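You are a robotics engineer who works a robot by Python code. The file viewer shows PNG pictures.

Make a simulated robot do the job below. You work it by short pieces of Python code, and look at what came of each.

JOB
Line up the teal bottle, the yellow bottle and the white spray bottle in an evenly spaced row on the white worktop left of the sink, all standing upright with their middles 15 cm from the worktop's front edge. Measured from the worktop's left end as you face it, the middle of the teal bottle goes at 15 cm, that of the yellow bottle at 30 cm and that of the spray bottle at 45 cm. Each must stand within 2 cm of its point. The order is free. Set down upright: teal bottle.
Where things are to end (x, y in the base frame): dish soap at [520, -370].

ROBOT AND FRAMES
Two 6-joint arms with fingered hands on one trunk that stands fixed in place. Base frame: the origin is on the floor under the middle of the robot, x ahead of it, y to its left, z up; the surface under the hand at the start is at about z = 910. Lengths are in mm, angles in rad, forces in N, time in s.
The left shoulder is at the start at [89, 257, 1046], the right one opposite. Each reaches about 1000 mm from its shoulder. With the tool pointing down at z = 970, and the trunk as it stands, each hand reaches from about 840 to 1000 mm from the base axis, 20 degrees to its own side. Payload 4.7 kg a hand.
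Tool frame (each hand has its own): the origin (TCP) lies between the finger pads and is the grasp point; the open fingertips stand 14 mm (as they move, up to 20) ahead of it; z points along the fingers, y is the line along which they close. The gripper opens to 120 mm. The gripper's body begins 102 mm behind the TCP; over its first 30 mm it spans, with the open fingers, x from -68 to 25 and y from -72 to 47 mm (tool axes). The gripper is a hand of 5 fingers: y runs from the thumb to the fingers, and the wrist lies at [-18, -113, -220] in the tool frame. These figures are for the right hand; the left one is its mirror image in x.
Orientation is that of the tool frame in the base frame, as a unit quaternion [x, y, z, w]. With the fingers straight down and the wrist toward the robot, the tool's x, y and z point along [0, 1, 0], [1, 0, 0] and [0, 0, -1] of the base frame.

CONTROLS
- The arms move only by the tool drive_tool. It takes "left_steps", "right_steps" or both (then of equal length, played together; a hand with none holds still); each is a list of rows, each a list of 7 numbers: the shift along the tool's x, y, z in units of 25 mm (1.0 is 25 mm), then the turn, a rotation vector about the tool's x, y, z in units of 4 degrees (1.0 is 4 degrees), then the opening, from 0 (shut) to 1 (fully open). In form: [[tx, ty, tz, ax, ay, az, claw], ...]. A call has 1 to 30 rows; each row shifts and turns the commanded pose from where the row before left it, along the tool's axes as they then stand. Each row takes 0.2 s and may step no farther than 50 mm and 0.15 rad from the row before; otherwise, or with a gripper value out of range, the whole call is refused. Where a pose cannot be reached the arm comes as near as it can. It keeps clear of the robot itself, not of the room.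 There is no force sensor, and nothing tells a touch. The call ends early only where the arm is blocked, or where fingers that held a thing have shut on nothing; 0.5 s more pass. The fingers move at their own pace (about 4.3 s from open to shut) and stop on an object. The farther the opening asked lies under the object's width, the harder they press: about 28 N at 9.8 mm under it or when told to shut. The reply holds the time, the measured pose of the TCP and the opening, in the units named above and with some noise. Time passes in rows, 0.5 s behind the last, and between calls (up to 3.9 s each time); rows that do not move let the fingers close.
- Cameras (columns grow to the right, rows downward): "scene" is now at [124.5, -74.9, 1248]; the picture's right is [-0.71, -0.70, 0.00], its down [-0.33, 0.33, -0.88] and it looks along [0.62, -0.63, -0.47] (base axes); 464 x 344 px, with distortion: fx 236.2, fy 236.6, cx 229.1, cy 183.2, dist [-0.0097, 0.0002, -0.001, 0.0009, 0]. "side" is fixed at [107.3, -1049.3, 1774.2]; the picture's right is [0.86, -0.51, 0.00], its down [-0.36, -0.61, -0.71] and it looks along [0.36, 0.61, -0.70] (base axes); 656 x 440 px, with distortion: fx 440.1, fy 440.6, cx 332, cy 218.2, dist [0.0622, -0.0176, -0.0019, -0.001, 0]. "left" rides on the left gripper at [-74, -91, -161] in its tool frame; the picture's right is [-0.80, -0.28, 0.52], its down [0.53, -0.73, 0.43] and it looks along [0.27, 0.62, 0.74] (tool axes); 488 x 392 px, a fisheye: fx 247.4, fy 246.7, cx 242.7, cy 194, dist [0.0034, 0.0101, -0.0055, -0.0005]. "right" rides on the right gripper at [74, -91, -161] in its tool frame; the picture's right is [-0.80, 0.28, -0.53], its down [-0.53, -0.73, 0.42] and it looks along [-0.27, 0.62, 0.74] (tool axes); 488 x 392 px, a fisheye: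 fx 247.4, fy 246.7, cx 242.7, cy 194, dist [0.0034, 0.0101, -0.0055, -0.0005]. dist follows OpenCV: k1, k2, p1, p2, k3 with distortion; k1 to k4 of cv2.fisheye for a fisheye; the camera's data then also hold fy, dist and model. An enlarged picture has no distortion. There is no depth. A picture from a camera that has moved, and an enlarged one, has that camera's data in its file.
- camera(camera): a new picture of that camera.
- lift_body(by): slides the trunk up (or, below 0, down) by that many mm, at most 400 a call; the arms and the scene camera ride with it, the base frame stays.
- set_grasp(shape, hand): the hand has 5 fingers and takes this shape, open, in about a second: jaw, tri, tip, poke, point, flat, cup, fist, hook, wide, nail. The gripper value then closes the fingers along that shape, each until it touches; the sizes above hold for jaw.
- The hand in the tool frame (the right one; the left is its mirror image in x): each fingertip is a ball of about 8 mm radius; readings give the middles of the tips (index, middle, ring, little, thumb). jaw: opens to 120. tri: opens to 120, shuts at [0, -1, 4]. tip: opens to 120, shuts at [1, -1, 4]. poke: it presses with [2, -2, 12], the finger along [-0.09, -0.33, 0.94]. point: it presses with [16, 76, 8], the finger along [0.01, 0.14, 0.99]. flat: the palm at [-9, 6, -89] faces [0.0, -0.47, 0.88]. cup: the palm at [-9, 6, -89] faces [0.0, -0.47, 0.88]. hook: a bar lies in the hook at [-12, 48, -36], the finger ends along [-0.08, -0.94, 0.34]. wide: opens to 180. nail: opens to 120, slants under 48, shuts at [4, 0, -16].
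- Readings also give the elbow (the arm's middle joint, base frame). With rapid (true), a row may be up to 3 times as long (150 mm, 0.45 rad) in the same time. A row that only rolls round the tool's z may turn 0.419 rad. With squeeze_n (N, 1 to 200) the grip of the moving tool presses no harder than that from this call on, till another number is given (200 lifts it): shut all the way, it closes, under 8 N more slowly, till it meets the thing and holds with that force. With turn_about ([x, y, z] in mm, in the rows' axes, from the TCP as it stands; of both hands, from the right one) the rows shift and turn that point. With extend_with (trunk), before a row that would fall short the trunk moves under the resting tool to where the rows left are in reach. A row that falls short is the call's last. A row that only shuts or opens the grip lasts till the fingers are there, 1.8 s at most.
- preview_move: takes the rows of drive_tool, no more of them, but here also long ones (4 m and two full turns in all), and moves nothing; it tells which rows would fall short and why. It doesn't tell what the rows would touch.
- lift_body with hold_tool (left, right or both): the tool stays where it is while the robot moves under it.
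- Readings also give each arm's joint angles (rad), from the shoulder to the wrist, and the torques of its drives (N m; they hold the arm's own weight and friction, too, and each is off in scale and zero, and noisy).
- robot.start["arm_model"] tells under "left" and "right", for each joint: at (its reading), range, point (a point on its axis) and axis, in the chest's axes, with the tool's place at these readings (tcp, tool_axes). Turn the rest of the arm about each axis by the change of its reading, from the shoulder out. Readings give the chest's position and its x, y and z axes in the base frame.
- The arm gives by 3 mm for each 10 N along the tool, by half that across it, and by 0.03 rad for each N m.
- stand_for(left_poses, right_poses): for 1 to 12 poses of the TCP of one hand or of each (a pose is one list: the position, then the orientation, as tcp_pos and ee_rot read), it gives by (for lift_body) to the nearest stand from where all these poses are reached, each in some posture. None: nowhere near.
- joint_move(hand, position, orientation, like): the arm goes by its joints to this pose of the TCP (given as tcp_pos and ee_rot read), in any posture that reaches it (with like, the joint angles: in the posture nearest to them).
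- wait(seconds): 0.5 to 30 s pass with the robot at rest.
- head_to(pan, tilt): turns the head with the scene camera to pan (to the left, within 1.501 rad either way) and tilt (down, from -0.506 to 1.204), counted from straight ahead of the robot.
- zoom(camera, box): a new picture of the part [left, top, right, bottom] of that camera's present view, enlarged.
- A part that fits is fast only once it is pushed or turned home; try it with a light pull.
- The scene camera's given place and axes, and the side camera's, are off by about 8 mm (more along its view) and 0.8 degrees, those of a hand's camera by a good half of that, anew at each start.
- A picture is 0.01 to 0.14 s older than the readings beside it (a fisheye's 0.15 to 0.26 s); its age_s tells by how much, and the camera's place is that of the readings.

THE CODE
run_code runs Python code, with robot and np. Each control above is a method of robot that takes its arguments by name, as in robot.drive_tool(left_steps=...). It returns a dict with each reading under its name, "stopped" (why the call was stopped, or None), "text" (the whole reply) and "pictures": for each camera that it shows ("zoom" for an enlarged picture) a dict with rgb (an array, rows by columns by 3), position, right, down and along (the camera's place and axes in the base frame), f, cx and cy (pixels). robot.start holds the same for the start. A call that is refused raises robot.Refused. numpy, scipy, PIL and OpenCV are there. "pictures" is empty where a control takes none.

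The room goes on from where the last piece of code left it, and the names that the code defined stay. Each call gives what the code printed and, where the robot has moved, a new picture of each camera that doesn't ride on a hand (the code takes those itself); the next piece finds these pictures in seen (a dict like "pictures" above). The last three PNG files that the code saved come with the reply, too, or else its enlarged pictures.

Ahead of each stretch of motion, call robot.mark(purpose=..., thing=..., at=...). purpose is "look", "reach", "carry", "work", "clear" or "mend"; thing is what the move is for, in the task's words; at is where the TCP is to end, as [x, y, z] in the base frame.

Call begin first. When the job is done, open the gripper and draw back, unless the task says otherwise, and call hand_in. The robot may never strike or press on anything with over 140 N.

Request:
begin()

```text
The code runs in /workdir/runs/start0.
t: 0.0
left_tcp_pos: [703.0, -98.1, 1261.3]
left_ee_rot: [0.707, 0.708, 0.0, -0.001]
left_grip_width: 119.7
left_shape: jaw
left_fingertips: [[-6.9, 67.9, 4.8], [13.1, 68.2, 4.3], [33.2, 69.2, 0.0], [50.7, 66.9, -21.5], [-0.1, -68.3, 3.5]]
left_joint angles: [2.122, 0.035, 0.0, 0.571, 0.215, -1.955, 0.538]
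left_joint torques: [25.76, 10.49, -0.74, 5.37, -0.55, 1.56, 0.25]
left_elbow: [424.1, 78.4, 1244.6]
right_tcp_pos: [308.8, -408.5, 1175.0]
right_ee_rot: [0.707, 0.708, 0.001, 0.0]
right_grip_width: 119.6
right_shape: jaw
right_fingertips: [[6.7, 68.0, 4.2], [-12.7, 67.9, 4.5], [-32.7, 69.0, -0.1], [-50.8, 67.5, -21.8], [0.4, -68.7, 3.2]]
right_joint angles: [1.072, 2.087, 0.0, 2.171, 2.169, -1.646, 0.812]
right_joint torques: [3.84, 8.18, 0.1, -7.05, -0.98, 1.18, -0.03]
right_elbow: [23.7, -637.2, 1216.5]
trunk travel left (down, up): [-490.0, 450.0]
chest position: [3.2, -1.4, 1013.3]
chest axes: [[1.0, 0.0004, -0.0031], [-0.0004, 1.0, 0.0026], [0.0031, -0.0026, 1.0]]
head pan, tilt: [-0.792, 0.482]
at 0 s; pictures: scene, side
```

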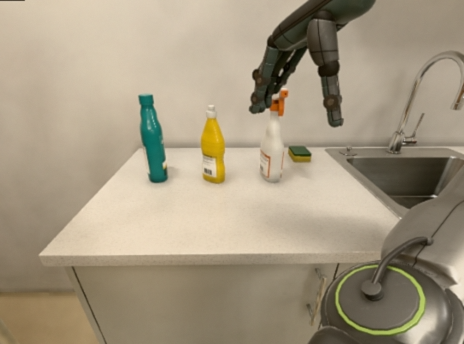

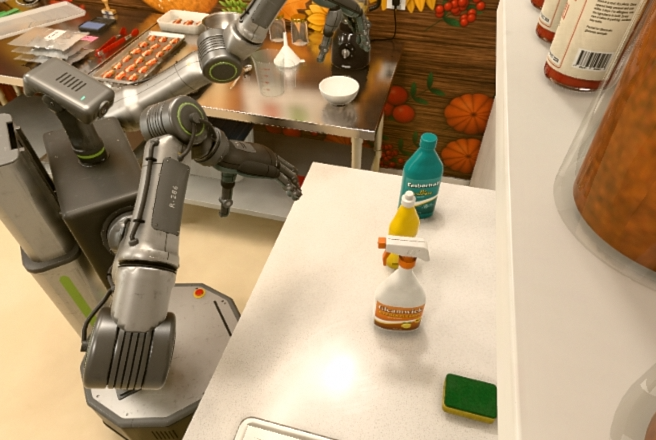

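```python
import json
from PIL import Image
s=robot.start
print(s.keys())
for k,v in s.items():
    if k not in('pictures','text'): print(k,v)
for c,p in s['pictures'].items():
    print(c,{k:(v if k!='rgb' else v.shape) for k,v in p.items()})
    Image.fromarray(p['rgb']).resize((p['rgb'].shape[1]*2,p['rgb'].shape[0]*2),Image.LANCZOS).save(f'{c}0.png')
```

```text
dict_keys(['stopped', 'text', 't', 'left_tcp_pos', 'left_ee_rot', 'left_grip_width', 'left_shape', 'left_fingertips', 'left_joint angles', 'left_joint torques', 'left_elbow', 'right_tcp_pos', 'right_ee_rot', 'right_grip_width', 'right_shape', 'right_fingertips', 'right_joint angles', 'right_joint torques', 'right_elbow', 'trunk travel left (down, up)', 'chest position', 'chest axes', 'head pan, tilt', 'pictures', 'arm_model'])
stopped None
t 0.0
left_tcp_pos [703.0, -98.1, 1261.3]
left_ee_rot [0.707, 0.708, 0.0, -0.001]
left_grip_width 119.7
left_shape jaw
left_fingertips [[-6.9, 67.9, 4.8], [13.1, 68.2, 4.3], [33.2, 69.2, 0.0], [50.7, 66.9, -21.5], [-0.1, -68.3, 3.5]]
left_joint angles [2.122, 0.035, 0.0, 0.571, 0.215, -1.955, 0.538]
left_joint torques [25.76, 10.49, -0.74, 5.37, -0.55, 1.56, 0.25]
left_elbow [424.1, 78.4, 1244.6]
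right_tcp_pos [308.8, -408.5, 1175.0]
right_ee_rot [0.707, 0.708, 0.001, 0.0]
right_grip_width 119.6
right_shape jaw
right_fingertips [[6.7, 68.0, 4.2], [-12.7, 67.9, 4.5], [-32.7, 69.0, -0.1], [-50.8, 67.5, -21.8], [0.4, -68.7, 3.2]]
right_joint angles [1.072, 2.087, 0.0, 2.171, 2.169, -1.646, 0.812]
right_joint torques [3.84, 8.18, 0.1, -7.05, -0.98, 1.18, -0.03]
right_elbow [23.7, -637.2, 1216.5]
trunk travel left (down, up) [-490.0, 450.0]
chest position [3.2, -1.4, 1013.3]
chest axes [[1.0, 0.0004, -0.0031], [-0.0004, 1.0, 0.0026], [0.0031, -0.0026, 1.0]]
head pan, tilt [-0.792, 0.482]
arm_model {'left': {'at': [2.12232, 0.03473, 0.0, 0.57002, 0.2152, -1.95529, 0.53669], 'range': [[-1.15192, 2.96706], [-0.40143, 2.56563], [0.0, 0.0], [0.03491, 2.51327], [-2.86234, 2.86234], [-2.00713, 2.00713], [-3.00197, 3.00197]], 'point': [[66.8, 193.9, 0.0], [85.8, 259.5, 32.4], [190.9, 208.4, 84.8], [419.1, 81.1, 233.4], [490.3, 31.9, 300.1], [580.4, -72.5, 473.7], [613.8, -72.6, 430.0]], 'axis': [[0.0009, -0.9561, -0.293], [-0.5265, -0.2496, 0.8127], [0.0, 0.0, 0.0], [-0.2221, -0.8824, -0.4148], [-0.4068, 0.4705, -0.783], [-0.4062, -0.8609, -0.3063], [-0.6059, 0.0028, 0.7955]], 'slides': [False, False, False, False, False, False, False], 'tcp': [695.0, -91.1, 254.1], 'tool_axes': [[-0.0007, 1.0, -0.0041], [1.0, 0.0007, 0.0051], [0.0051, -0.0041, -1.0]]}, 'right': {'at': [1.07181, 2.08776, 0.0, 2.17154, 2.17014, -1.64532, 0.81123], 'range': [[-1.15192, 2.96706], [-0.40143, 2.56563], [0.0, 0.0], [0.03491, 2.51327], [-2.86234, 2.86234], [-2.00713, 2.00713], [-3.00197, 3.00197]], 'point': [[66.8, -188.6, 1.0], [86.4, -260.7, 12.4], [62.1, -376.2, 62.2], [20.6, -637.1, 205.6], [76.4, -580.7, 280.7], [187.3, -419.9, 385.5], [220.7, -420.1, 341.8]], 'axis': [[-0.0009, -0.9546, 0.298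], [-0.4759, -0.2617, -0.8396], [0.0, 0.0, 0.0], [-0.8587, 0.3447, 0.3793], [0.5001, 0.7254, 0.4729], [0.5769, -0.6864, 0.4428], [0.6068, -0.0028, -0.7949]], 'slides': [False, False, False, False, False, False, False], 'tcp': [302.1, -402.9, 165.9], 'tool_axes': [[-0.0007, 1.0, -0.0041], [1.0, 0.0007, 0.0062], [0.0062, -0.0041, -1.0]]}}
scene {'position': array([ 124.5,  -74.9, 1248. ]), 'right': array([-7.123e-01, -7.019e-01,  4.000e-04]), 'down': array([-0.3283,  0.3327, -0.884 ]), 'along': array([ 0.6204, -0.6298, -0.4674]), 'f': 236.2, 'cx': 229.1, 'cy': 183.2, 'fy': 236.6, 'dist': array([-0.0097,  0.0002, -0.001 ,  0.0009,  0.    ]), 'model': 'radial', 'age_s': 0.126, 'rgb': (344, 464, 3)}
right {'position': array([ 218.6, -335. , 1336.5]), 'right': array([ 0.2806, -0.8037,  0.5247]), 'down': array([-0.7317, -0.5329, -0.425 ]), 'along': array([ 0.6212, -0.2647, -0.7376]), 'f': 247.4, 'cx': 242.7, 'cy': 194.0, 'fy': 246.7, 'dist': array([ 0.0034,  0.0101, -0.0055, -0.0005]), 'model': 'fisheye', 'age_s': 0.189, 'rgb': (392, 488, 3)}
left {'position': array([ 613.8, -173.3, 1422.9]), 'right': array([-0.2806, -0.8038, -0.5246]), 'down': array([-0.7344,  0.5317, -0.4219]), 'along': array([ 0.6181,  0.2668, -0.7394]), 'f': 247.4, 'cx': 242.7, 'cy': 194.0, 'fy': 246.7, 'dist': array([ 0.0034,  0.0101, -0.0055, -0.0005]), 'model': 'fisheye', 'age_s': 0.244, 'rgb': (392, 488, 3)}
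side {'position': array([  107.3, -1049.3,  1774.2]), 'right': array([ 0.8598, -0.5106,  0.    ]), 'down': array([-0.3595, -0.6054, -0.7101]), 'along': array([ 0.3626,  0.6106, -0.7041]), 'f': 440.1, 'cx': 332.0, 'cy': 218.2, 'fy': 440.6, 'dist': array([ 0.0622, -0.0176, -0.0019, -0.001 ,  0.    ]), 'model': 'radial', 'age_s': 0.107, 'rgb': (440, 656, 3)}
at 0 s; pictures: right0.png, left0.png, side0.png
```

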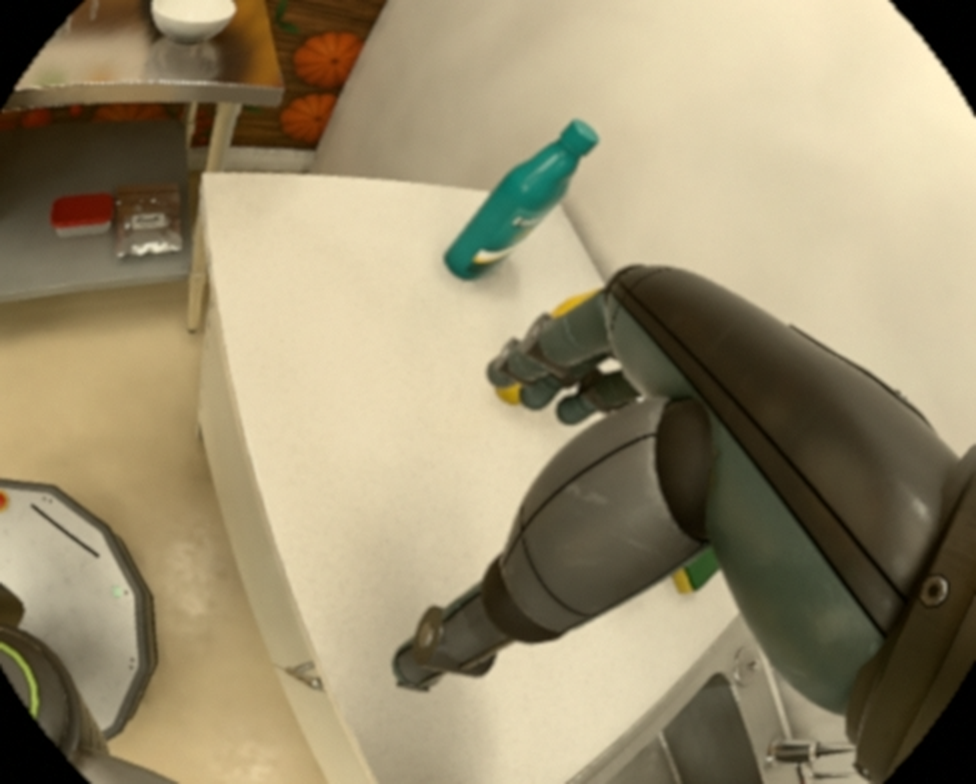

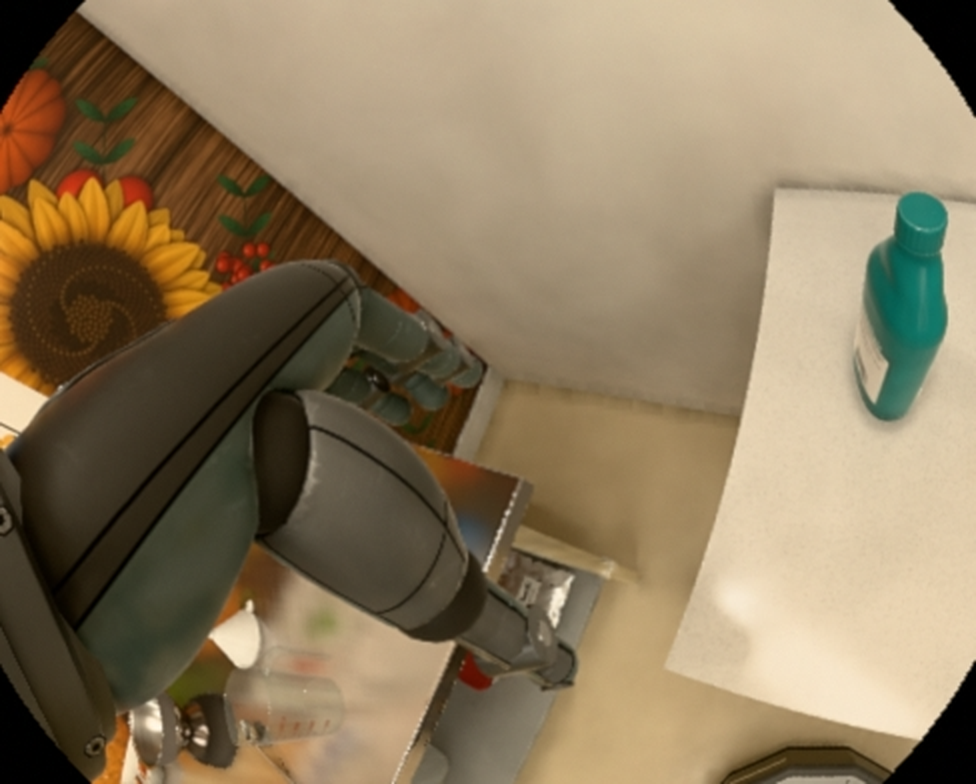

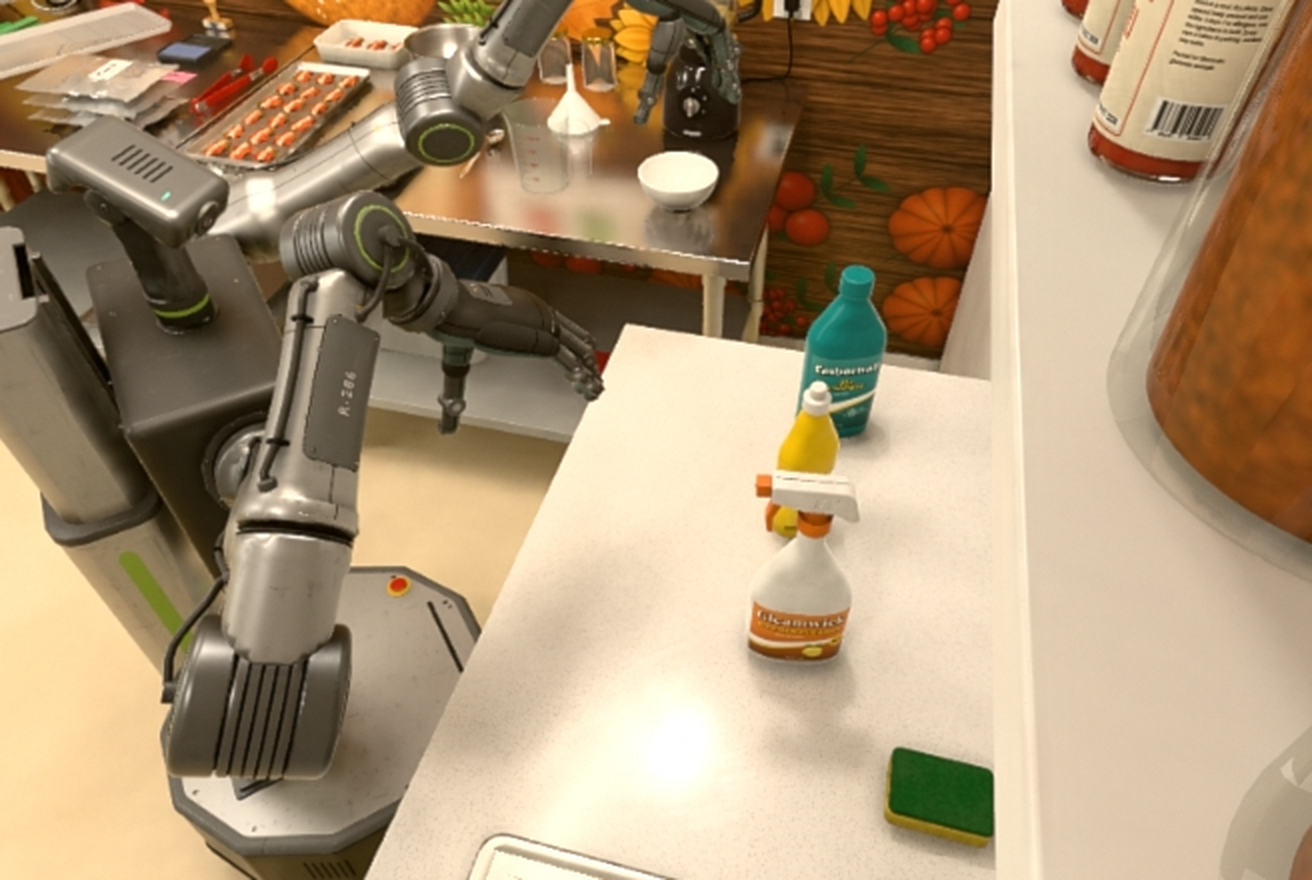

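```python
import cv2
from scipy.spatial.transform import Rotation as R
def ray(p,u,v):
    f=p['f'];fy=p.get('fy',f)
    K=np.array([[f,0,p['cx']],[0,fy,p['cy']],[0,0,1.]])
    pt=np.array([[[u,v]]],float)
    d=p.get('dist')
    if d is None: n=np.array([(u-p['cx'])/f,(v-p['cy'])/fy])
    elif p.get('model')=='fisheye': n=cv2.fisheye.undistortPoints(pt,K,np.array(d,float))[0,0]
    else: n=cv2.undistortPoints(pt,K,np.array(d,float))[0,0]
    r=np.array(p['right'])*n[0]+np.array(p['down'])*n[1]+np.array(p['along'])
    return np.array(p['position'],float),r/np.linalg.norm(r)
def onz(p,u,v,z=910):
    o,r=ray(p,u,v); return o+r*(z-o[2])/r[2]
def proj(p,X):
    X=np.atleast_2d(np.array(X,float))-np.array(p['position'])
    c=np.stack([X@p['right'],X@p['down'],X@p['along']],1)
    f=p['f'];fy=p.get('fy',f)
    K=np.array([[f,0,p['cx']],[0,fy,p['cy']],[0,0,1.]])
    d=p.get('dist')
    if d is None: return (c[:,:2]/c[:,2:])*[f,fy]+[p['cx'],p['cy']]
    if p.get('model')=='fisheye': return cv2.fisheye.projectPoints(c[None],np.zeros(3),np.zeros(3),K,np.array(d,float))[0][0]
    return cv2.projectPoints(c,np.zeros(3),np.zeros(3),K,np.array(d,float))[0][:,0]
def tri(*obs):
    A=np.zeros((3,3));b=np.zeros(3);rs=[]
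    for p,u,v in obs:
        o,r=ray(p,u,v);M=np.eye(3)-np.outer(r,r);A+=M;b+=M@o;rs.append((o,M))
    X=np.linalg.solve(A,b)
    return X,[round(float(np.linalg.norm(M@(X-o))),1) for o,M in rs]
def save(p,name,sc=1):
    im=Image.fromarray(p['rgb'])
    if sc!=1: im=im.resize((int(im.width*sc),int(im.height*sc)),Image.LANCZOS)
    im.save(name)
np.set_printoptions(precision=1,suppress=True)
P0=s['pictures']
Z={}
def zoom(name,cam,box):
    r=robot.zoom(camera=cam,box=box); p=r['pictures']['zoom']; Z[name]=p; save(p,name+'.png'); print(name,p['rgb'].shape,{k:v for k,v in p.items() if k!='rgb'}); return p
zoom('a','scene',[120,80,320,200])
zoom('b','side',[300,120,520,350])
zoom('c','scene',[20,130,220,290])
```

```text
a (348, 464, 3) {'position': array([ 124.5,  -74.9, 1248. ]), 'right': array([-0.7, -0.7,  0. ]), 'down': array([-0.3,  0.3, -0.9]), 'along': array([ 0.6, -0.6, -0.5]), 'f': 546.3, 'cx': 253.5, 'cy': 274.0, 'age_s': 0.126}
b (444, 656, 3) {'position': array([  107.3, -1049.3,  1774.2]), 'right': array([ 0.9, -0.5,  0. ]), 'down': array([-0.4, -0.6, -0.7]), 'along': array([ 0.4,  0.6, -0.7]), 'f': 853.7, 'cx': 178.2, 'cy': 189.3, 'age_s': 0.107}
c (348, 464, 3) {'position': array([ 124.5,  -74.9, 1248. ]), 'right': array([-0.7, -0.7,  0. ]), 'down': array([-0.3,  0.3, -0.9]), 'along': array([ 0.6, -0.6, -0.5]), 'f': 508.5, 'cx': 469.8, 'cy': 115.0, 'age_s': 0.126}
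at 0 s; pictures: a.png, b.png, c.png
```

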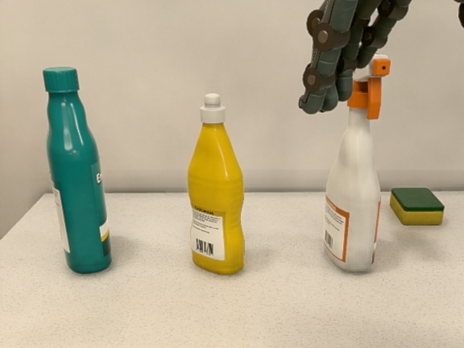

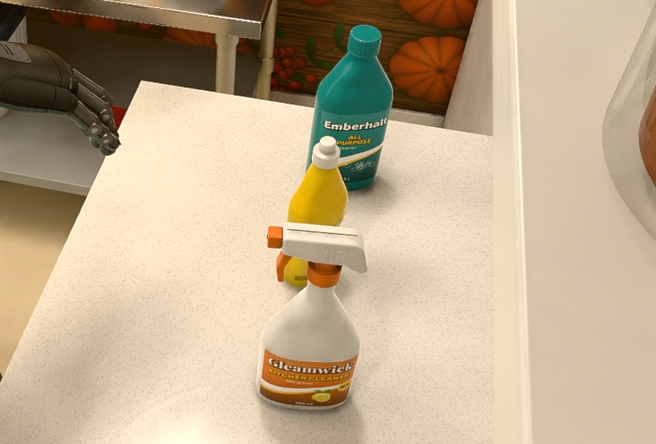

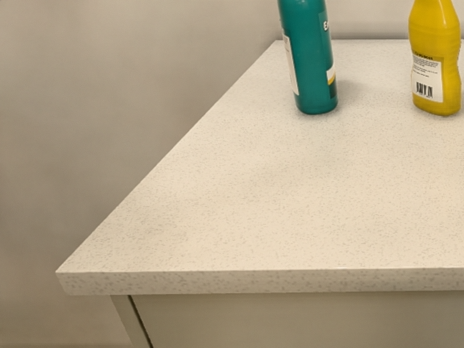

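```python
sc,sd,L,Rr=P0['scene'],P0['side'],P0['left'],P0['right']
print('corner FL')
print(onz(Z['c'],55.5,272), onz(Z['b'],141,81), onz(L,666/2,667/2), onz(Rr,202/2,173/2))
print(tri((Z['c'],55.5,272),(Z['b'],141,81),(L,666/2,667/2),(Rr,202/2,173/2)))
print('corner BL', onz(Z['c'],277,40.5), onz(L,776/2,188/2), tri((Z['c'],277,40.5),(L,776/2,188/2)))
print('front edge', onz(Z['c'],463,267.5), onz(sc,380,253), onz(sd,366/2,878/2), onz(sd,480/2,632/2), onz(Rr,375/2,783/2),onz(L,920/2,737/2))
print('left edge', onz(Z['b'],492,135), onz(Rr,490/2,190/2))
print('teal cap top', tri((Z['a'],60,70),(Z['b'],365,33),(L,922/2,212/2),(Rr,584/2,131/2)))
print('yellow cap top', tri((Z['a'],212.5,95),(Z['b'],328,141)))
print('spray collar', tri((Z['a'],359,100),(Z['b'],324,272)))
print('spray nozzle', tri((Z['a'],384,67),(Z['b'],268,237)))
```

```text
corner FL
[626.2 -54.5 910. ] [629.1 -50.5 910. ] [616.9 -60.  910. ] [613.7 -55.8 910. ]
(array([619. , -57.2, 913.2]), [2.8, 7.1, 4.1, 6.3])
corner BL [1063.  -487.3  910. ] [1055.1 -492.5  910. ] (array([1050.6, -485.4,  915.2]), [3.5, 3.5])
front edge [ 369.7 -315.1  910. ] [ 155.2 -529.5  910. ] [  25.3 -654.2  910. ] [ 212.1 -464.2  910. ] [ 146.3 -522.8  910. ] [ 425.5 -254.3  910. ]
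left edge [1027.3 -444.1  910. ] [ 940. -371.  910.]
teal cap top (array([ 758.8, -400.3, 1159.6]), [3.0, 5.9, 4.8, 5.0])
yellow cap top (array([ 622.9, -513.1, 1134. ]), [0.7, 0.7])
spray collar (array([ 511.8, -654.6, 1122.3]), [3.8, 3.8])
spray nozzle (array([ 462.4, -621.4, 1168.3]), [2.3, 2.3])
at 0 s; pictures: none, as the robot has not moved
```

```python
zoom('t_sc','scene',[115,88,195,188])
zoom('t_sd','side',[380,125,470,225])
zoom('t_L','left',[405,85,487,220])
```

```text
t_sc (348, 464, 3) {'position': array([ 124.5,  -74.9, 1248. ]), 'right': array([-0.7, -0.7,  0. ]), 'down': array([-0.3,  0.3, -0.9]), 'along': array([ 0.6, -0.6, -0.5]), 'f': 820.2, 'cx': 490.2, 'cy': 331.0, 'age_s': 0.126}
t_sd (444, 656, 3) {'position': array([  107.3, -1049.3,  1774.2]), 'right': array([ 0.9, -0.5,  0. ]), 'down': array([-0.4, -0.6, -0.7]), 'along': array([ 0.4,  0.6, -0.7]), 'f': 1961.6, 'cx': -84.8, 'cy': 413.1, 'age_s': 0.107}
t_L (488, 488, 3) {'position': array([ 613.8, -173.3, 1422.9]), 'right': array([-0.3, -0.8, -0.5]), 'down': array([-0.7,  0.5, -0.4]), 'along': array([ 0.6,  0.3, -0.7]), 'f': 535.1, 'cx': -411.9, 'cy': 402.0, 'age_s': 0.244}
at 0 s; pictures: t_sc.png, t_sd.png, t_L.png
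```

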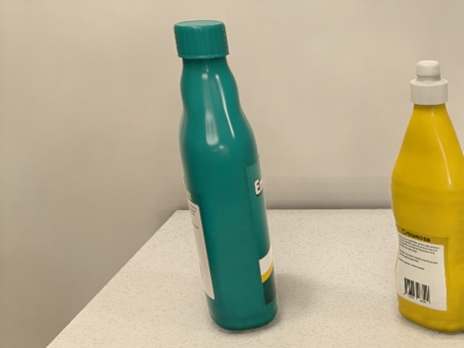

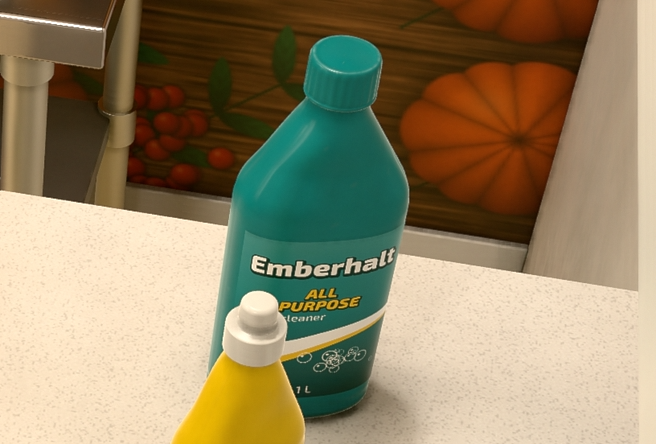

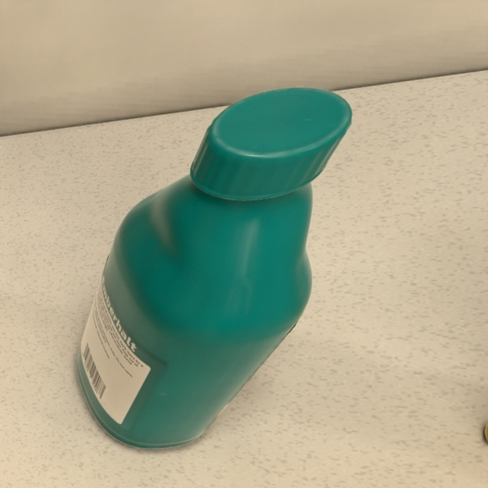

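```python
zoom('t_R','right',[210,50,310,150])
zoom('y_sc','scene',[175,98,255,188])
zoom('y_sd','side',[360,185,450,275])
```

```text
t_R (488, 488, 3) {'position': array([ 218.6, -335. , 1336.5]), 'right': array([ 0.3, -0.8,  0.5]), 'down': array([-0.7, -0.5, -0.4]), 'along': array([ 0.6, -0.3, -0.7]), 'f': 981.7, 'cx': 162.3, 'cy': 665.1, 'age_s': 0.189}
y_sc (348, 464, 3) {'position': array([ 124.5,  -74.9, 1248. ]), 'right': array([-0.7, -0.7,  0. ]), 'down': array([-0.3,  0.3, -0.9]), 'along': array([ 0.6, -0.6, -0.5]), 'f': 914.0, 'cx': 286.8, 'cy': 329.4, 'age_s': 0.126}
y_sd (444, 656, 3) {'position': array([  107.3, -1049.3,  1774.2]), 'right': array([ 0.9, -0.5,  0. ]), 'down': array([-0.4, -0.6, -0.7]), 'along': array([ 0.4,  0.6, -0.7]), 'f': 2173.9, 'cx': -31.6, 'cy': 163.7, 'age_s': 0.107}
at 0 s; pictures: t_R.png, y_sc.png, y_sd.png
```

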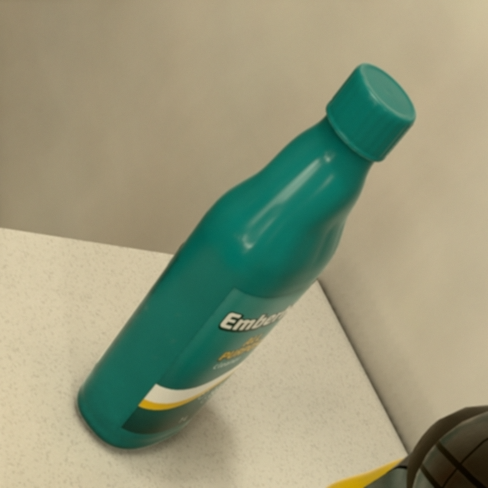

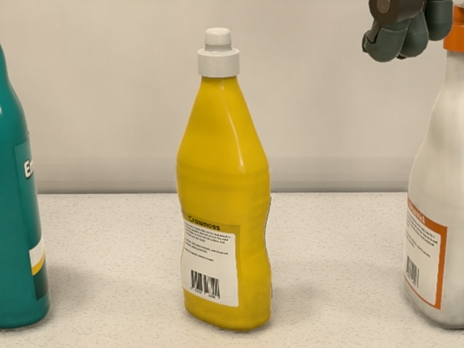

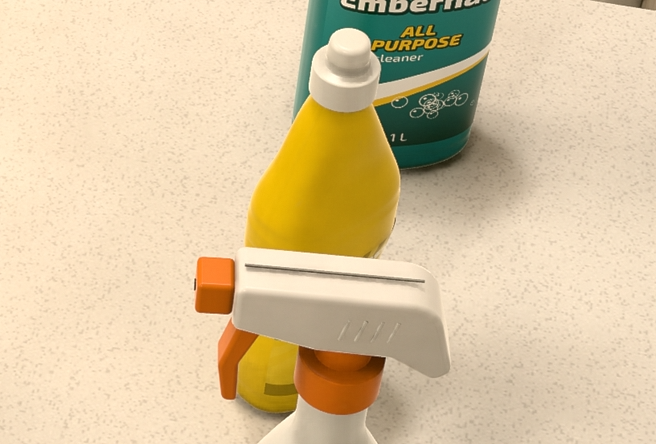

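```python
zoom('s_sc','scene',[235,82,315,188])
zoom('s_sd','side',[355,228,455,340])
zoom('y_R','right',[230,125,330,225])
```

```text
s_sc (348, 464, 3) {'position': array([ 124.5,  -74.9, 1248. ]), 'right': array([-0.7, -0.7,  0. ]), 'down': array([-0.3,  0.3, -0.9]), 'along': array([ 0.6, -0.6, -0.5]), 'f': 775.8, 'cx': 81.1, 'cy': 332.1, 'age_s': 0.126}
s_sd (444, 656, 3) {'position': array([  107.3, -1049.3,  1774.2]), 'right': array([ 0.9, -0.5,  0. ]), 'down': array([-0.4, -0.6, -0.7]), 'along': array([ 0.4,  0.6, -0.7]), 'f': 1751.2, 'cx': 38.5, 'cy': -39.1, 'age_s': 0.107}
y_R (488, 488, 3) {'position': array([ 218.6, -335. , 1336.5]), 'right': array([ 0.3, -0.8,  0.5]), 'down': array([-0.7, -0.5, -0.4]), 'along': array([ 0.6, -0.3, -0.7]), 'f': 1130.9, 'cx': 59.6, 'cy': 338.8, 'age_s': 0.189}
at 0 s; pictures: s_sc.png, s_sd.png, y_R.png
```

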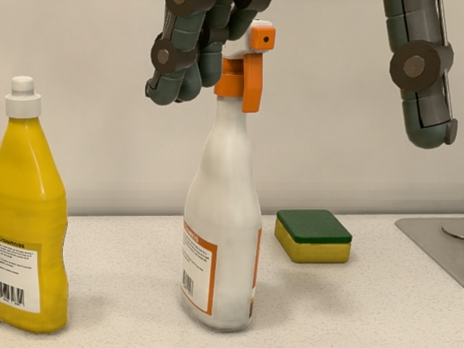

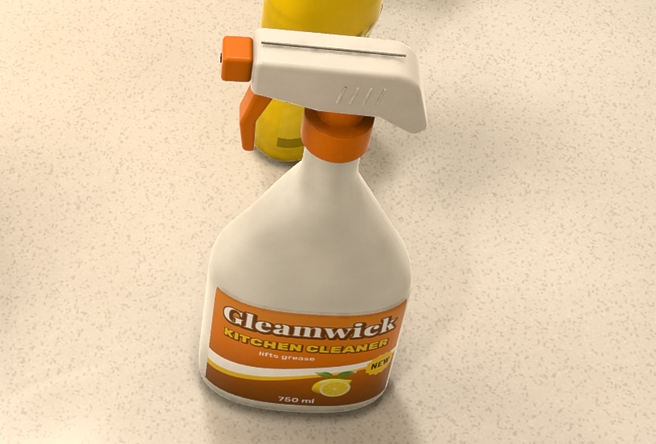

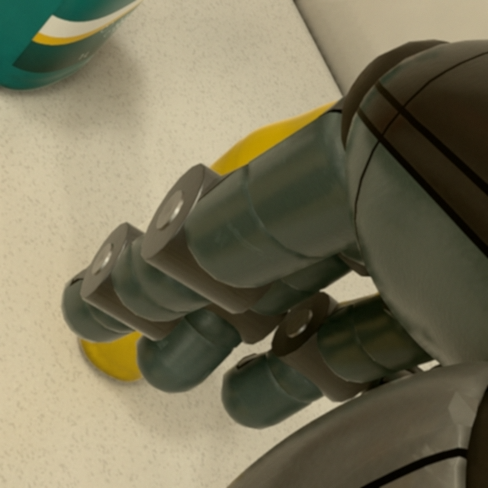

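```python
def zoomq(name,cam,box):
    r=robot.zoom(camera=cam,box=box); p=r['pictures']['zoom']; p['cam']=cam; Z[name]=p; return p
def mosaic(names,fn,cols=2):
    ims=[Z[n]['rgb'] for n in names]
    W=max(i.shape[1] for i in ims);H=max(i.shape[0] for i in ims)
    W=int(np.ceil(W/100)*100);H=int(np.ceil(H/100)*100)
    rows=(len(ims)+cols-1)//cols
    M=np.zeros((rows*H,cols*W,3),np.uint8)
    for k,i in enumerate(ims):
        M[(k//cols)*H:(k//cols)*H+i.shape[0],(k%cols)*W:(k%cols)*W+i.shape[1]]=i
    Image.fromarray(M).save(fn); print(fn,'cell',W,H)
zoomq('fl_sc','scene',[15,235,75,280]);zoomq('fl_sd','side',[270,140,350,210]);zoomq('fl_L','left',[303,303,363,363]);zoomq('fl_R','right',[71,56,131,116])
mosaic(['fl_sc','fl_sd','fl_L','fl_R'],'m1.png')
zoomq('sp_sc','scene',[280,130,350,180]);zoomq('sp_sd','side',[425,360,510,435]);zoomq('sp_R','right',[320,255,400,335]);zoomq('sk_sd','side',[170,360,290,439])
mosaic(['sp_sc','sp_sd','sp_R','sk_sd'],'m2.png')
```

```text
m1.png cell 700 500
m2.png cell 700 500
at 0 s; pictures: m1.png, m2.png
```

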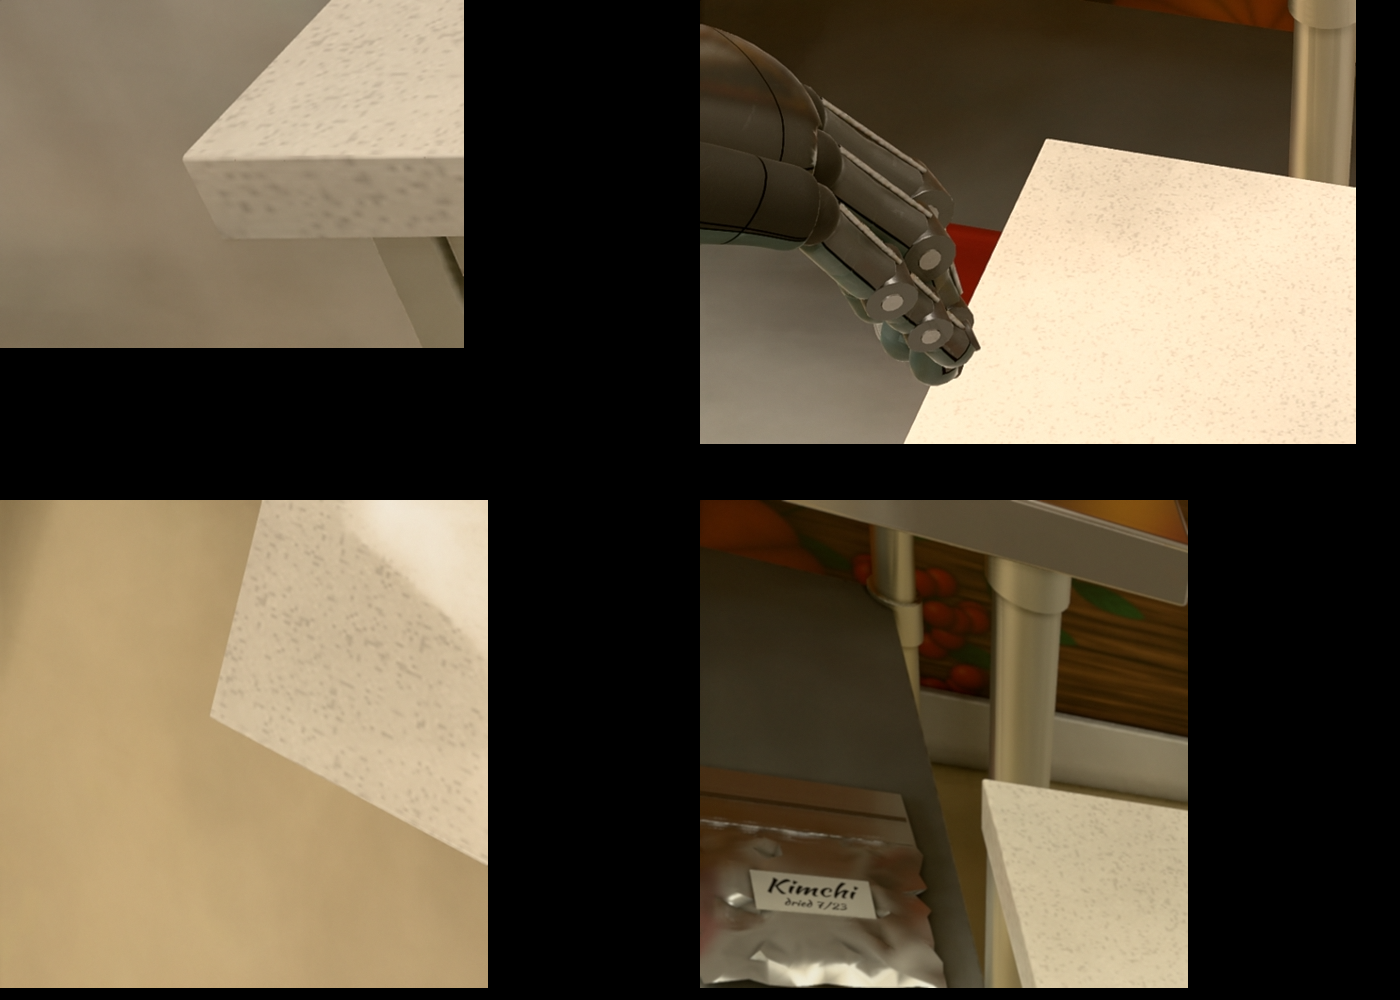

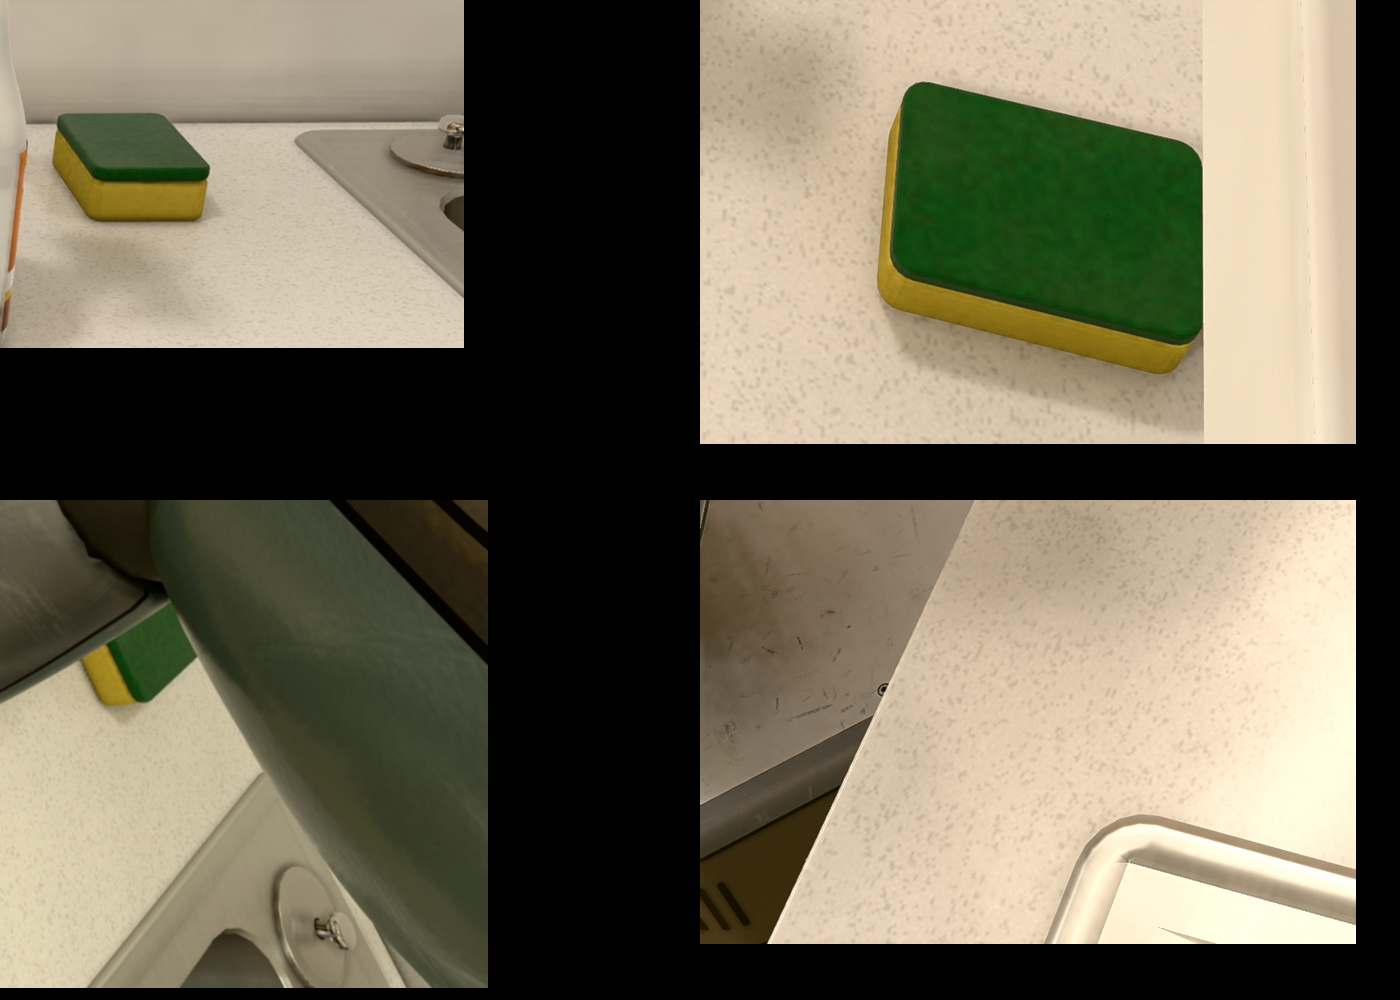

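```python
from scipy.optimize import least_squares
for n,p in Z.items():
    if 'cam' not in p:
        p['cam']={'a':'scene','b':'side','c':'scene'}.get(n) or {'sc':'scene','sd':'side','L':'left','R':'right'}[n.split('_')[1]]
for c in P0: P0[c]['cam']=c
cams=['scene','side','left','right']
def corr(p,C):
    d=C[p['cam']]; q=dict(p)
    M=np.stack([p['right'],p['down'],p['along']],1)
    q['position']=np.array(p['position'])+M@d[:3]
    M2=M@R.from_rotvec(np.radians(d[3:])).as_matrix()
    q['right'],q['down'],q['along']=M2.T
    return q
pts={
'teal':[(Z['t_sc'],199,24),(Z['t_sd'],345,54),(Z['t_L'],281,122),(Z['t_R'],387,92)],
'yel':[(Z['y_sc'],217.5,30),(Z['y_sd'],349,41)],
'noz':[(Z['s_sc'],266,40),(Z['s_sd'],221,58)],
'spFR':[(Z['sp_sc'],207,166),(Z['sp_sd'],197,263),(Z['sp_R'],147,197)],
'spFL':[(Z['sp_sc'],100,166),(Z['sp_sd'],211,87)],
'spBL':[(Z['sp_sc'],61,114),(Z['sp_sd'],496,152)],
'plug':[(Z['sp_sc'],453,126),(Z['sp_R'],335,430)],
}
FL=[(Z['fl_sc'],182,158),(Z['fl_sd'],346,138),(Z['fl_L'],210,216),(Z['fl_R'],283,279)]
BL=[(Z['t_sc'],177,209),(Z['t_R'],318,280),(L,388,94)]
front=[(Z['fl_sc'],463,156),(Z['c'],463,267.5),(Z['sk_sd'],275,0),(Z['sk_sd'],68,443),(Z['fl_sd'],204,443),(Z['fl_L'],487,364),(L,460,368.5),(Z['fl_R'],336,487),(Rr,187.5,391)]
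left=[(Z['fl_sc'],331,0),(Z['t_sc'],46,347),(Z['fl_sd'],655,187),(Z['t_sd'],637,290),(Z['t_sd'],0,191),(Z['fl_L'],262,0),(Z['t_R'],0,229),(Z['t_R'],172,255)]
X0={k:tri(*v)[0] for k,v in pts.items()}
def unpack(x):
    C={c:x[6*i:6*i+6] for i,c in enumerate(cams)}
    O=x[24:27];th=x[27];D=x[28]
    X={k:x[29+3*i:32+3*i] for i,k in enumerate(pts)}
    return C,O,th,D,X
def angres(p,u,v,X):
    o,r=ray(p,u,v);d=(X-o);d/=np.linalg.norm(d);return (d-r)/max(0.001,1.0/p['f'])
def res(x):
    C,O,th,D,X=unpack(x);out=[]
    V=np.array([np.cos(th),np.sin(th),0]);U=np.cross(V,[0,0,1.])
    for c in cams:
        k=1 if c in('scene','side') else .55
        out+=list(C[c]/(k*np.array([4.5,4.5,7,.46,.46,.46])))
    out.append((O[2]-910)/3)
    for k,v in pts.items():
        for p,a,b in v: out+=list(angres(corr(p,C),a,b,X[k]))
    for p,a,b in FL: out+=list(angres(corr(p,C),a,b,O))
    for p,a,b in BL: out+=list(angres(corr(p,C),a,b,O+D*V))
    for lst,dr in((front,U),(left,V)):
        for p,a,b in lst:
            o,r=ray(corr(p,C),a,b);n=np.cross(O-o,dr);n/=np.linalg.norm(n);out.append(n@r/max(0.001,1.0/p['f']))
    return np.array(out)
x0=np.concatenate([np.zeros(24),[622,-55,910,-np.pi/4,610]]+[X0[k] for k in pts])
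sol=least_squares(res,x0,x_scale='jac',loss='soft_l1',f_scale=2)
C,O,th,D,X=unpack(sol.x)
np.set_printoptions(precision=2,suppress=True)
print(sol.cost,C,O,np.degrees(th),D,X,sep='\n')
print('sd',np.sqrt(np.diag(np.linalg.inv(sol.jac.T@sol.jac)))[24:38])
V=np.array([np.cos(th),np.sin(th),0]);U=np.cross(V,[0,0,1.])
for a in(150,300,450):print(O+a*U+150*V)
print(np.abs(sol.fun).max())
```

```text
10.054176960683812
{'scene': array([ 2.77,  3.18, -6.87,  0.04,  0.63,  0.11]), 'side': array([ 1.76, -2.25,  6.79, -0.37, -0.35, -0.04]), 'left': array([-0.96,  0.49,  0.22,  0.13,  0.07,  0.08]), 'right': array([2.12, 0.42, 0.71, 0.12, 0.03, 0.1 ])}
[618.28 -56.65 909.5 ]
-44.933509515380905
623.7989420226538
{'teal': array([ 753.47, -403.1 , 1160.8 ]), 'yel': array([ 612.92, -516.16, 1134.64]), 'noz': array([ 453.34, -624.26, 1169.51]), 'spFR': array([ 461.95, -858.22,  944.22]), 'spFL': array([ 502.84, -816.64,  944.6 ]), 'spBL': array([ 566.3 , -879.92,  944.12]), 'plug': array([  391.64, -1029.5 ,   941.92])}
sd [2.74 2.66 2.38 0.   3.83 2.75 2.37 1.91 2.53 2.56 2.03 2.3  2.76 2.11]
[ 618.53 -268.78  909.5 ]
[ 512.58 -374.97  909.5 ]
[ 406.64 -481.16  909.5 ]
1.3623253797934864
at 0 s; pictures: none, as the robot has not moved
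```

```python
def edges_at(p,mask,c,z):
    # for horizontal plane offsets: find the silhouette's two tangent vertical planes at height z
    o=p['position'];d=np.array([c[0]-o[0],c[1]-o[1],0]);d/=np.linalg.norm(d);n=np.array([-d[1],d[0],0])
    ts=np.arange(-70,70,.25);Pp=np.array([c[0],c[1],z])+ts[:,None]*n
    uv=proj(p,Pp).round().astype(int)
    ok=(uv[:,0]>=0)&(uv[:,1]>=0)&(uv[:,0]<mask.shape[1])&(uv[:,1]<mask.shape[0])
    m=np.zeros(len(ts),bool);m[ok]=mask[uv[ok,1],uv[ok,0]]
    if not m.any(): return None
    return ts[m].min(),ts[m].max(),np.degrees(np.arctan2(d[1],d[0]))
def mk(p,kind):
    h=cv2.cvtColor(p['rgb'],cv2.COLOR_RGB2HSV)
    if kind=='t': m=(h[...,0]>70)&(h[...,0]<105)&(h[...,1]>100)
    else: m=(h[...,0]>19)&(h[...,0]<32)&(h[...,1]>150)&(h[...,2]>80)
    n,l,st,_=cv2.connectedComponentsWithStats(m.astype(np.uint8))
    return l==1+np.argmax(st[1:,4])
for kind,key,names in(('t','teal',['t_sc','t_sd','t_L','t_R']),('y','yel',['y_sc','y_sd'])):
    ms={n:mk(Z[n],kind) for n in names}
    print(key,[round(edges_at(corr(Z[n],C),ms[n],X[key],1060)[2],1) for n in names])
    for z in range(920,1165,10):
        e=[edges_at(corr(Z[n],C),ms[n],X[key],z) for n in names]
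        print(z-910,[None if a is None else (float(a[0]),float(a[1])) for a in e])
p=corr(Z['s_sd'],C)
for z in (1175,1180,1185):
    a=onz(p,262,43,z);b=onz(p,405,56,z);print(a,b,np.degrees(np.arctan2(*(b-a)[[1,0]])))
print(tri((corr(Z['s_sc'],C),233,88),(p,335,143)))
```

```text
teal [np.float64(-27.5), np.float64(45.0), np.float64(-58.8), np.float64(-7.0)]
10 [(-25.0, 25.5), None, (-30.25, -5.25), (-17.0, 32.75)]
20 [(-26.25, 22.25), None, (-31.0, -5.0), (-1.25, 33.0)]
30 [(-18.5, 22.5), None, (-32.0, -4.5), (-2.0, 33.5)]
40 [(-18.75, 22.75), None, (-31.75, -4.0), (-16.25, 33.0)]
50 [(-22.75, 23.0), (-12.25, 4.5), (-32.75, -0.25), (-20.0, 33.0)]
60 [(-27.5, 22.25), (-27.5, 43.5), (-32.5, 4.0), (-21.0, 33.0)]
70 [(-27.75, 22.5), (-39.75, 43.25), (-32.5, 6.0), (-21.5, 33.5)]
80 [(-28.25, 22.5), (-45.25, 43.75), (-33.5, 7.25), (-21.5, 34.25)]
90 [(-27.75, 22.75), (-45.25, 43.75), (-36.25, 10.0), (-21.5, 35.0)]
100 [(-28.0, 22.75), (-45.5, 43.75), (-39.0, 14.75), (-8.25, 35.0)]
110 [(-24.25, 27.0), (-45.5, 43.5), (-40.75, 19.25), (-19.25, 35.25)]
120 [(-24.75, 27.0), (-40.0, 43.5), (-41.0, 23.5), (-21.25, 35.5)]
130 [(-27.5, 27.0), (-45.0, 43.5), (-41.25, 26.5), (-22.25, 35.0)]
140 [(-28.0, 27.0), (-45.75, 47.5), (-39.5, 29.5), (-24.25, 35.5)]
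150 [(-28.5, 27.0), (-47.5, 49.25), (-37.5, 32.0), (-25.25, 34.75)]
160 [(-27.25, 26.25), (-46.75, 47.0), (-33.5, 34.5), (-26.75, 32.5)]
170 [(-24.5, 23.75), (-45.0, 43.0), (-29.0, 36.0), (-23.75, 29.0)]
180 [(-21.75, 20.5), (-40.0, 37.25), (-27.0, 36.0), (-20.0, 25.5)]
190 [(-20.75, 20.5), (-34.0, 32.25), (-24.75, 33.75), (-19.25, 24.0)]
200 [(-20.5, 21.25), (-27.0, 26.75), (-22.75, 22.75), (-20.5, 22.25)]
210 [(-18.75, 19.5), (-21.0, 21.5), (-19.25, 21.0), (-19.25, 20.0)]
220 [(-15.5, 16.5), (-16.5, 16.25), (-17.25, 19.25), (-15.5, 16.25)]
230 [(-17.5, 18.5), (-18.25, 18.25), (-16.5, 17.75), (-18.25, 18.75)]
240 [(-17.5, 18.5), (-18.25, 18.5), (-16.75, 19.0), (-18.25, 18.5)]
250 [(-17.5, -13.0), (-18.75, 17.75), (-17.5, 19.25), (-18.0, 18.0)]
yel [np.float64(-41.9), np.float64(46.5)]
10 [(-35.25, 32.5), None]
20 [(-35.25, 33.0), None]
30 [(-36.0, -9.75), None]
40 [(-35.25, -9.25), None]
50 [(-33.75, -8.75), None]
60 [(-31.5, -9.0), None]
70 [(-30.75, -9.0), None]
80 [(-31.5, 18.5), None]
90 [(-34.0, 30.25), (-23.0, 33.75)]
100 [(-35.5, 32.75), (-29.75, 33.75)]
110 [(-35.75, 33.75), (-31.75, 33.0)]
120 [(-35.0, 34.0), (-31.25, 32.5)]
130 [(-33.5, 33.5), (-32.75, 30.25)]
140 [(-30.5, 31.5), (-32.25, 26.75)]
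150 [(-26.25, 28.0), (-30.5, 23.5)]
160 [(-22.75, 24.0), (-26.5, 21.25)]
170 [(-19.75, 20.0), (-21.5, 18.75)]
180 [(-15.75, 16.5), (-17.5, 16.0)]
190 [(-12.25, 12.5), None]
200 [None, None]
210 [None, None]
220 [None, None]
230 [None, None]
240 [None, None]
250 [None, None]
[ 471.95 -629.85 1175.  ] [ 523.27 -669.5  1175.  ] -37.692692282445456
[ 468.93 -633.33 1180.  ] [ 519.82 -672.65 1180.  ] -37.69269228244543
[ 465.92 -636.81 1185.  ] [ 516.37 -675.79 1185.  ] -37.69269228244545
(array([ 499.83, -660.28, 1121.1 ]), [2.7, 2.7])
at 0 s; pictures: none, as the robot has not moved
```

```python
def ring(c,a,b,yaw,z,n=2.5,N=72):
    t=np.linspace(0,2*np.pi,N,endpoint=False)
    x=a*np.sign(np.cos(t))*np.abs(np.cos(t))**(2/n);y=b*np.sign(np.sin(t))*np.abs(np.sin(t))**(2/n)
    cy,sy=np.cos(np.radians(yaw)),np.sin(np.radians(yaw))
    return np.stack([c[0]+cy*x-sy*y,c[1]+sy*x+cy*y,np.full(N,z)],1)
zoomq('yb','scene',[190,150,240,188]);zoomq('sb','scene',[246,150,296,188]);zoomq('tb','scene',[132,150,182,188]);zoomq('sb2','side',[365,290,435,340])
mosaic(['yb','sb','tb','sb2'],'m1.png')
def ortho(p,c,z,half=70,k=3):
    g=np.arange(-half,half,1/k)
    XX,YY=np.meshgrid(c[0]+g,c[1]-g)
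    uv=proj(p,np.stack([XX.ravel(),YY.ravel(),np.full(XX.size,z)],1)).astype(np.float32)
    return cv2.remap(p['rgb'],uv[:,0].reshape(XX.shape),uv[:,1].reshape(XX.shape),cv2.INTER_LINEAR)
B={'teal':(X['teal'][:2],45,26,-27),'yel':(X['yel'][:2],42,21,5),'spray':(np.array([501,-659.]),50,28,-37.7)}
ims=[]
for n,k in(('yb','yel'),('y_sd','yel'),('y_R','yel'),('sb','spray'),('sb2','spray'),('tb','teal'),('t_L','teal'),('t_R','teal'),('t_sd','teal')):
    c,a,b,yaw=B[k];im=ortho(corr(Z[n],C),c,913).copy()
    r=ring(c,a,b,yaw,913);q=np.stack([(r[:,0]-c[0]+70)*3,(c[1]-r[:,1]+70)*3],1).astype(np.int32)
    cv2.polylines(im,[q],True,(255,0,0),1);ims.append(im)
Image.fromarray(np.vstack([np.hstack(ims[i:i+3]) for i in(0,3,6)])).save('m2.png')
```

```text
m1.png cell 700 500
at 0 s; pictures: m1.png, m2.png
```

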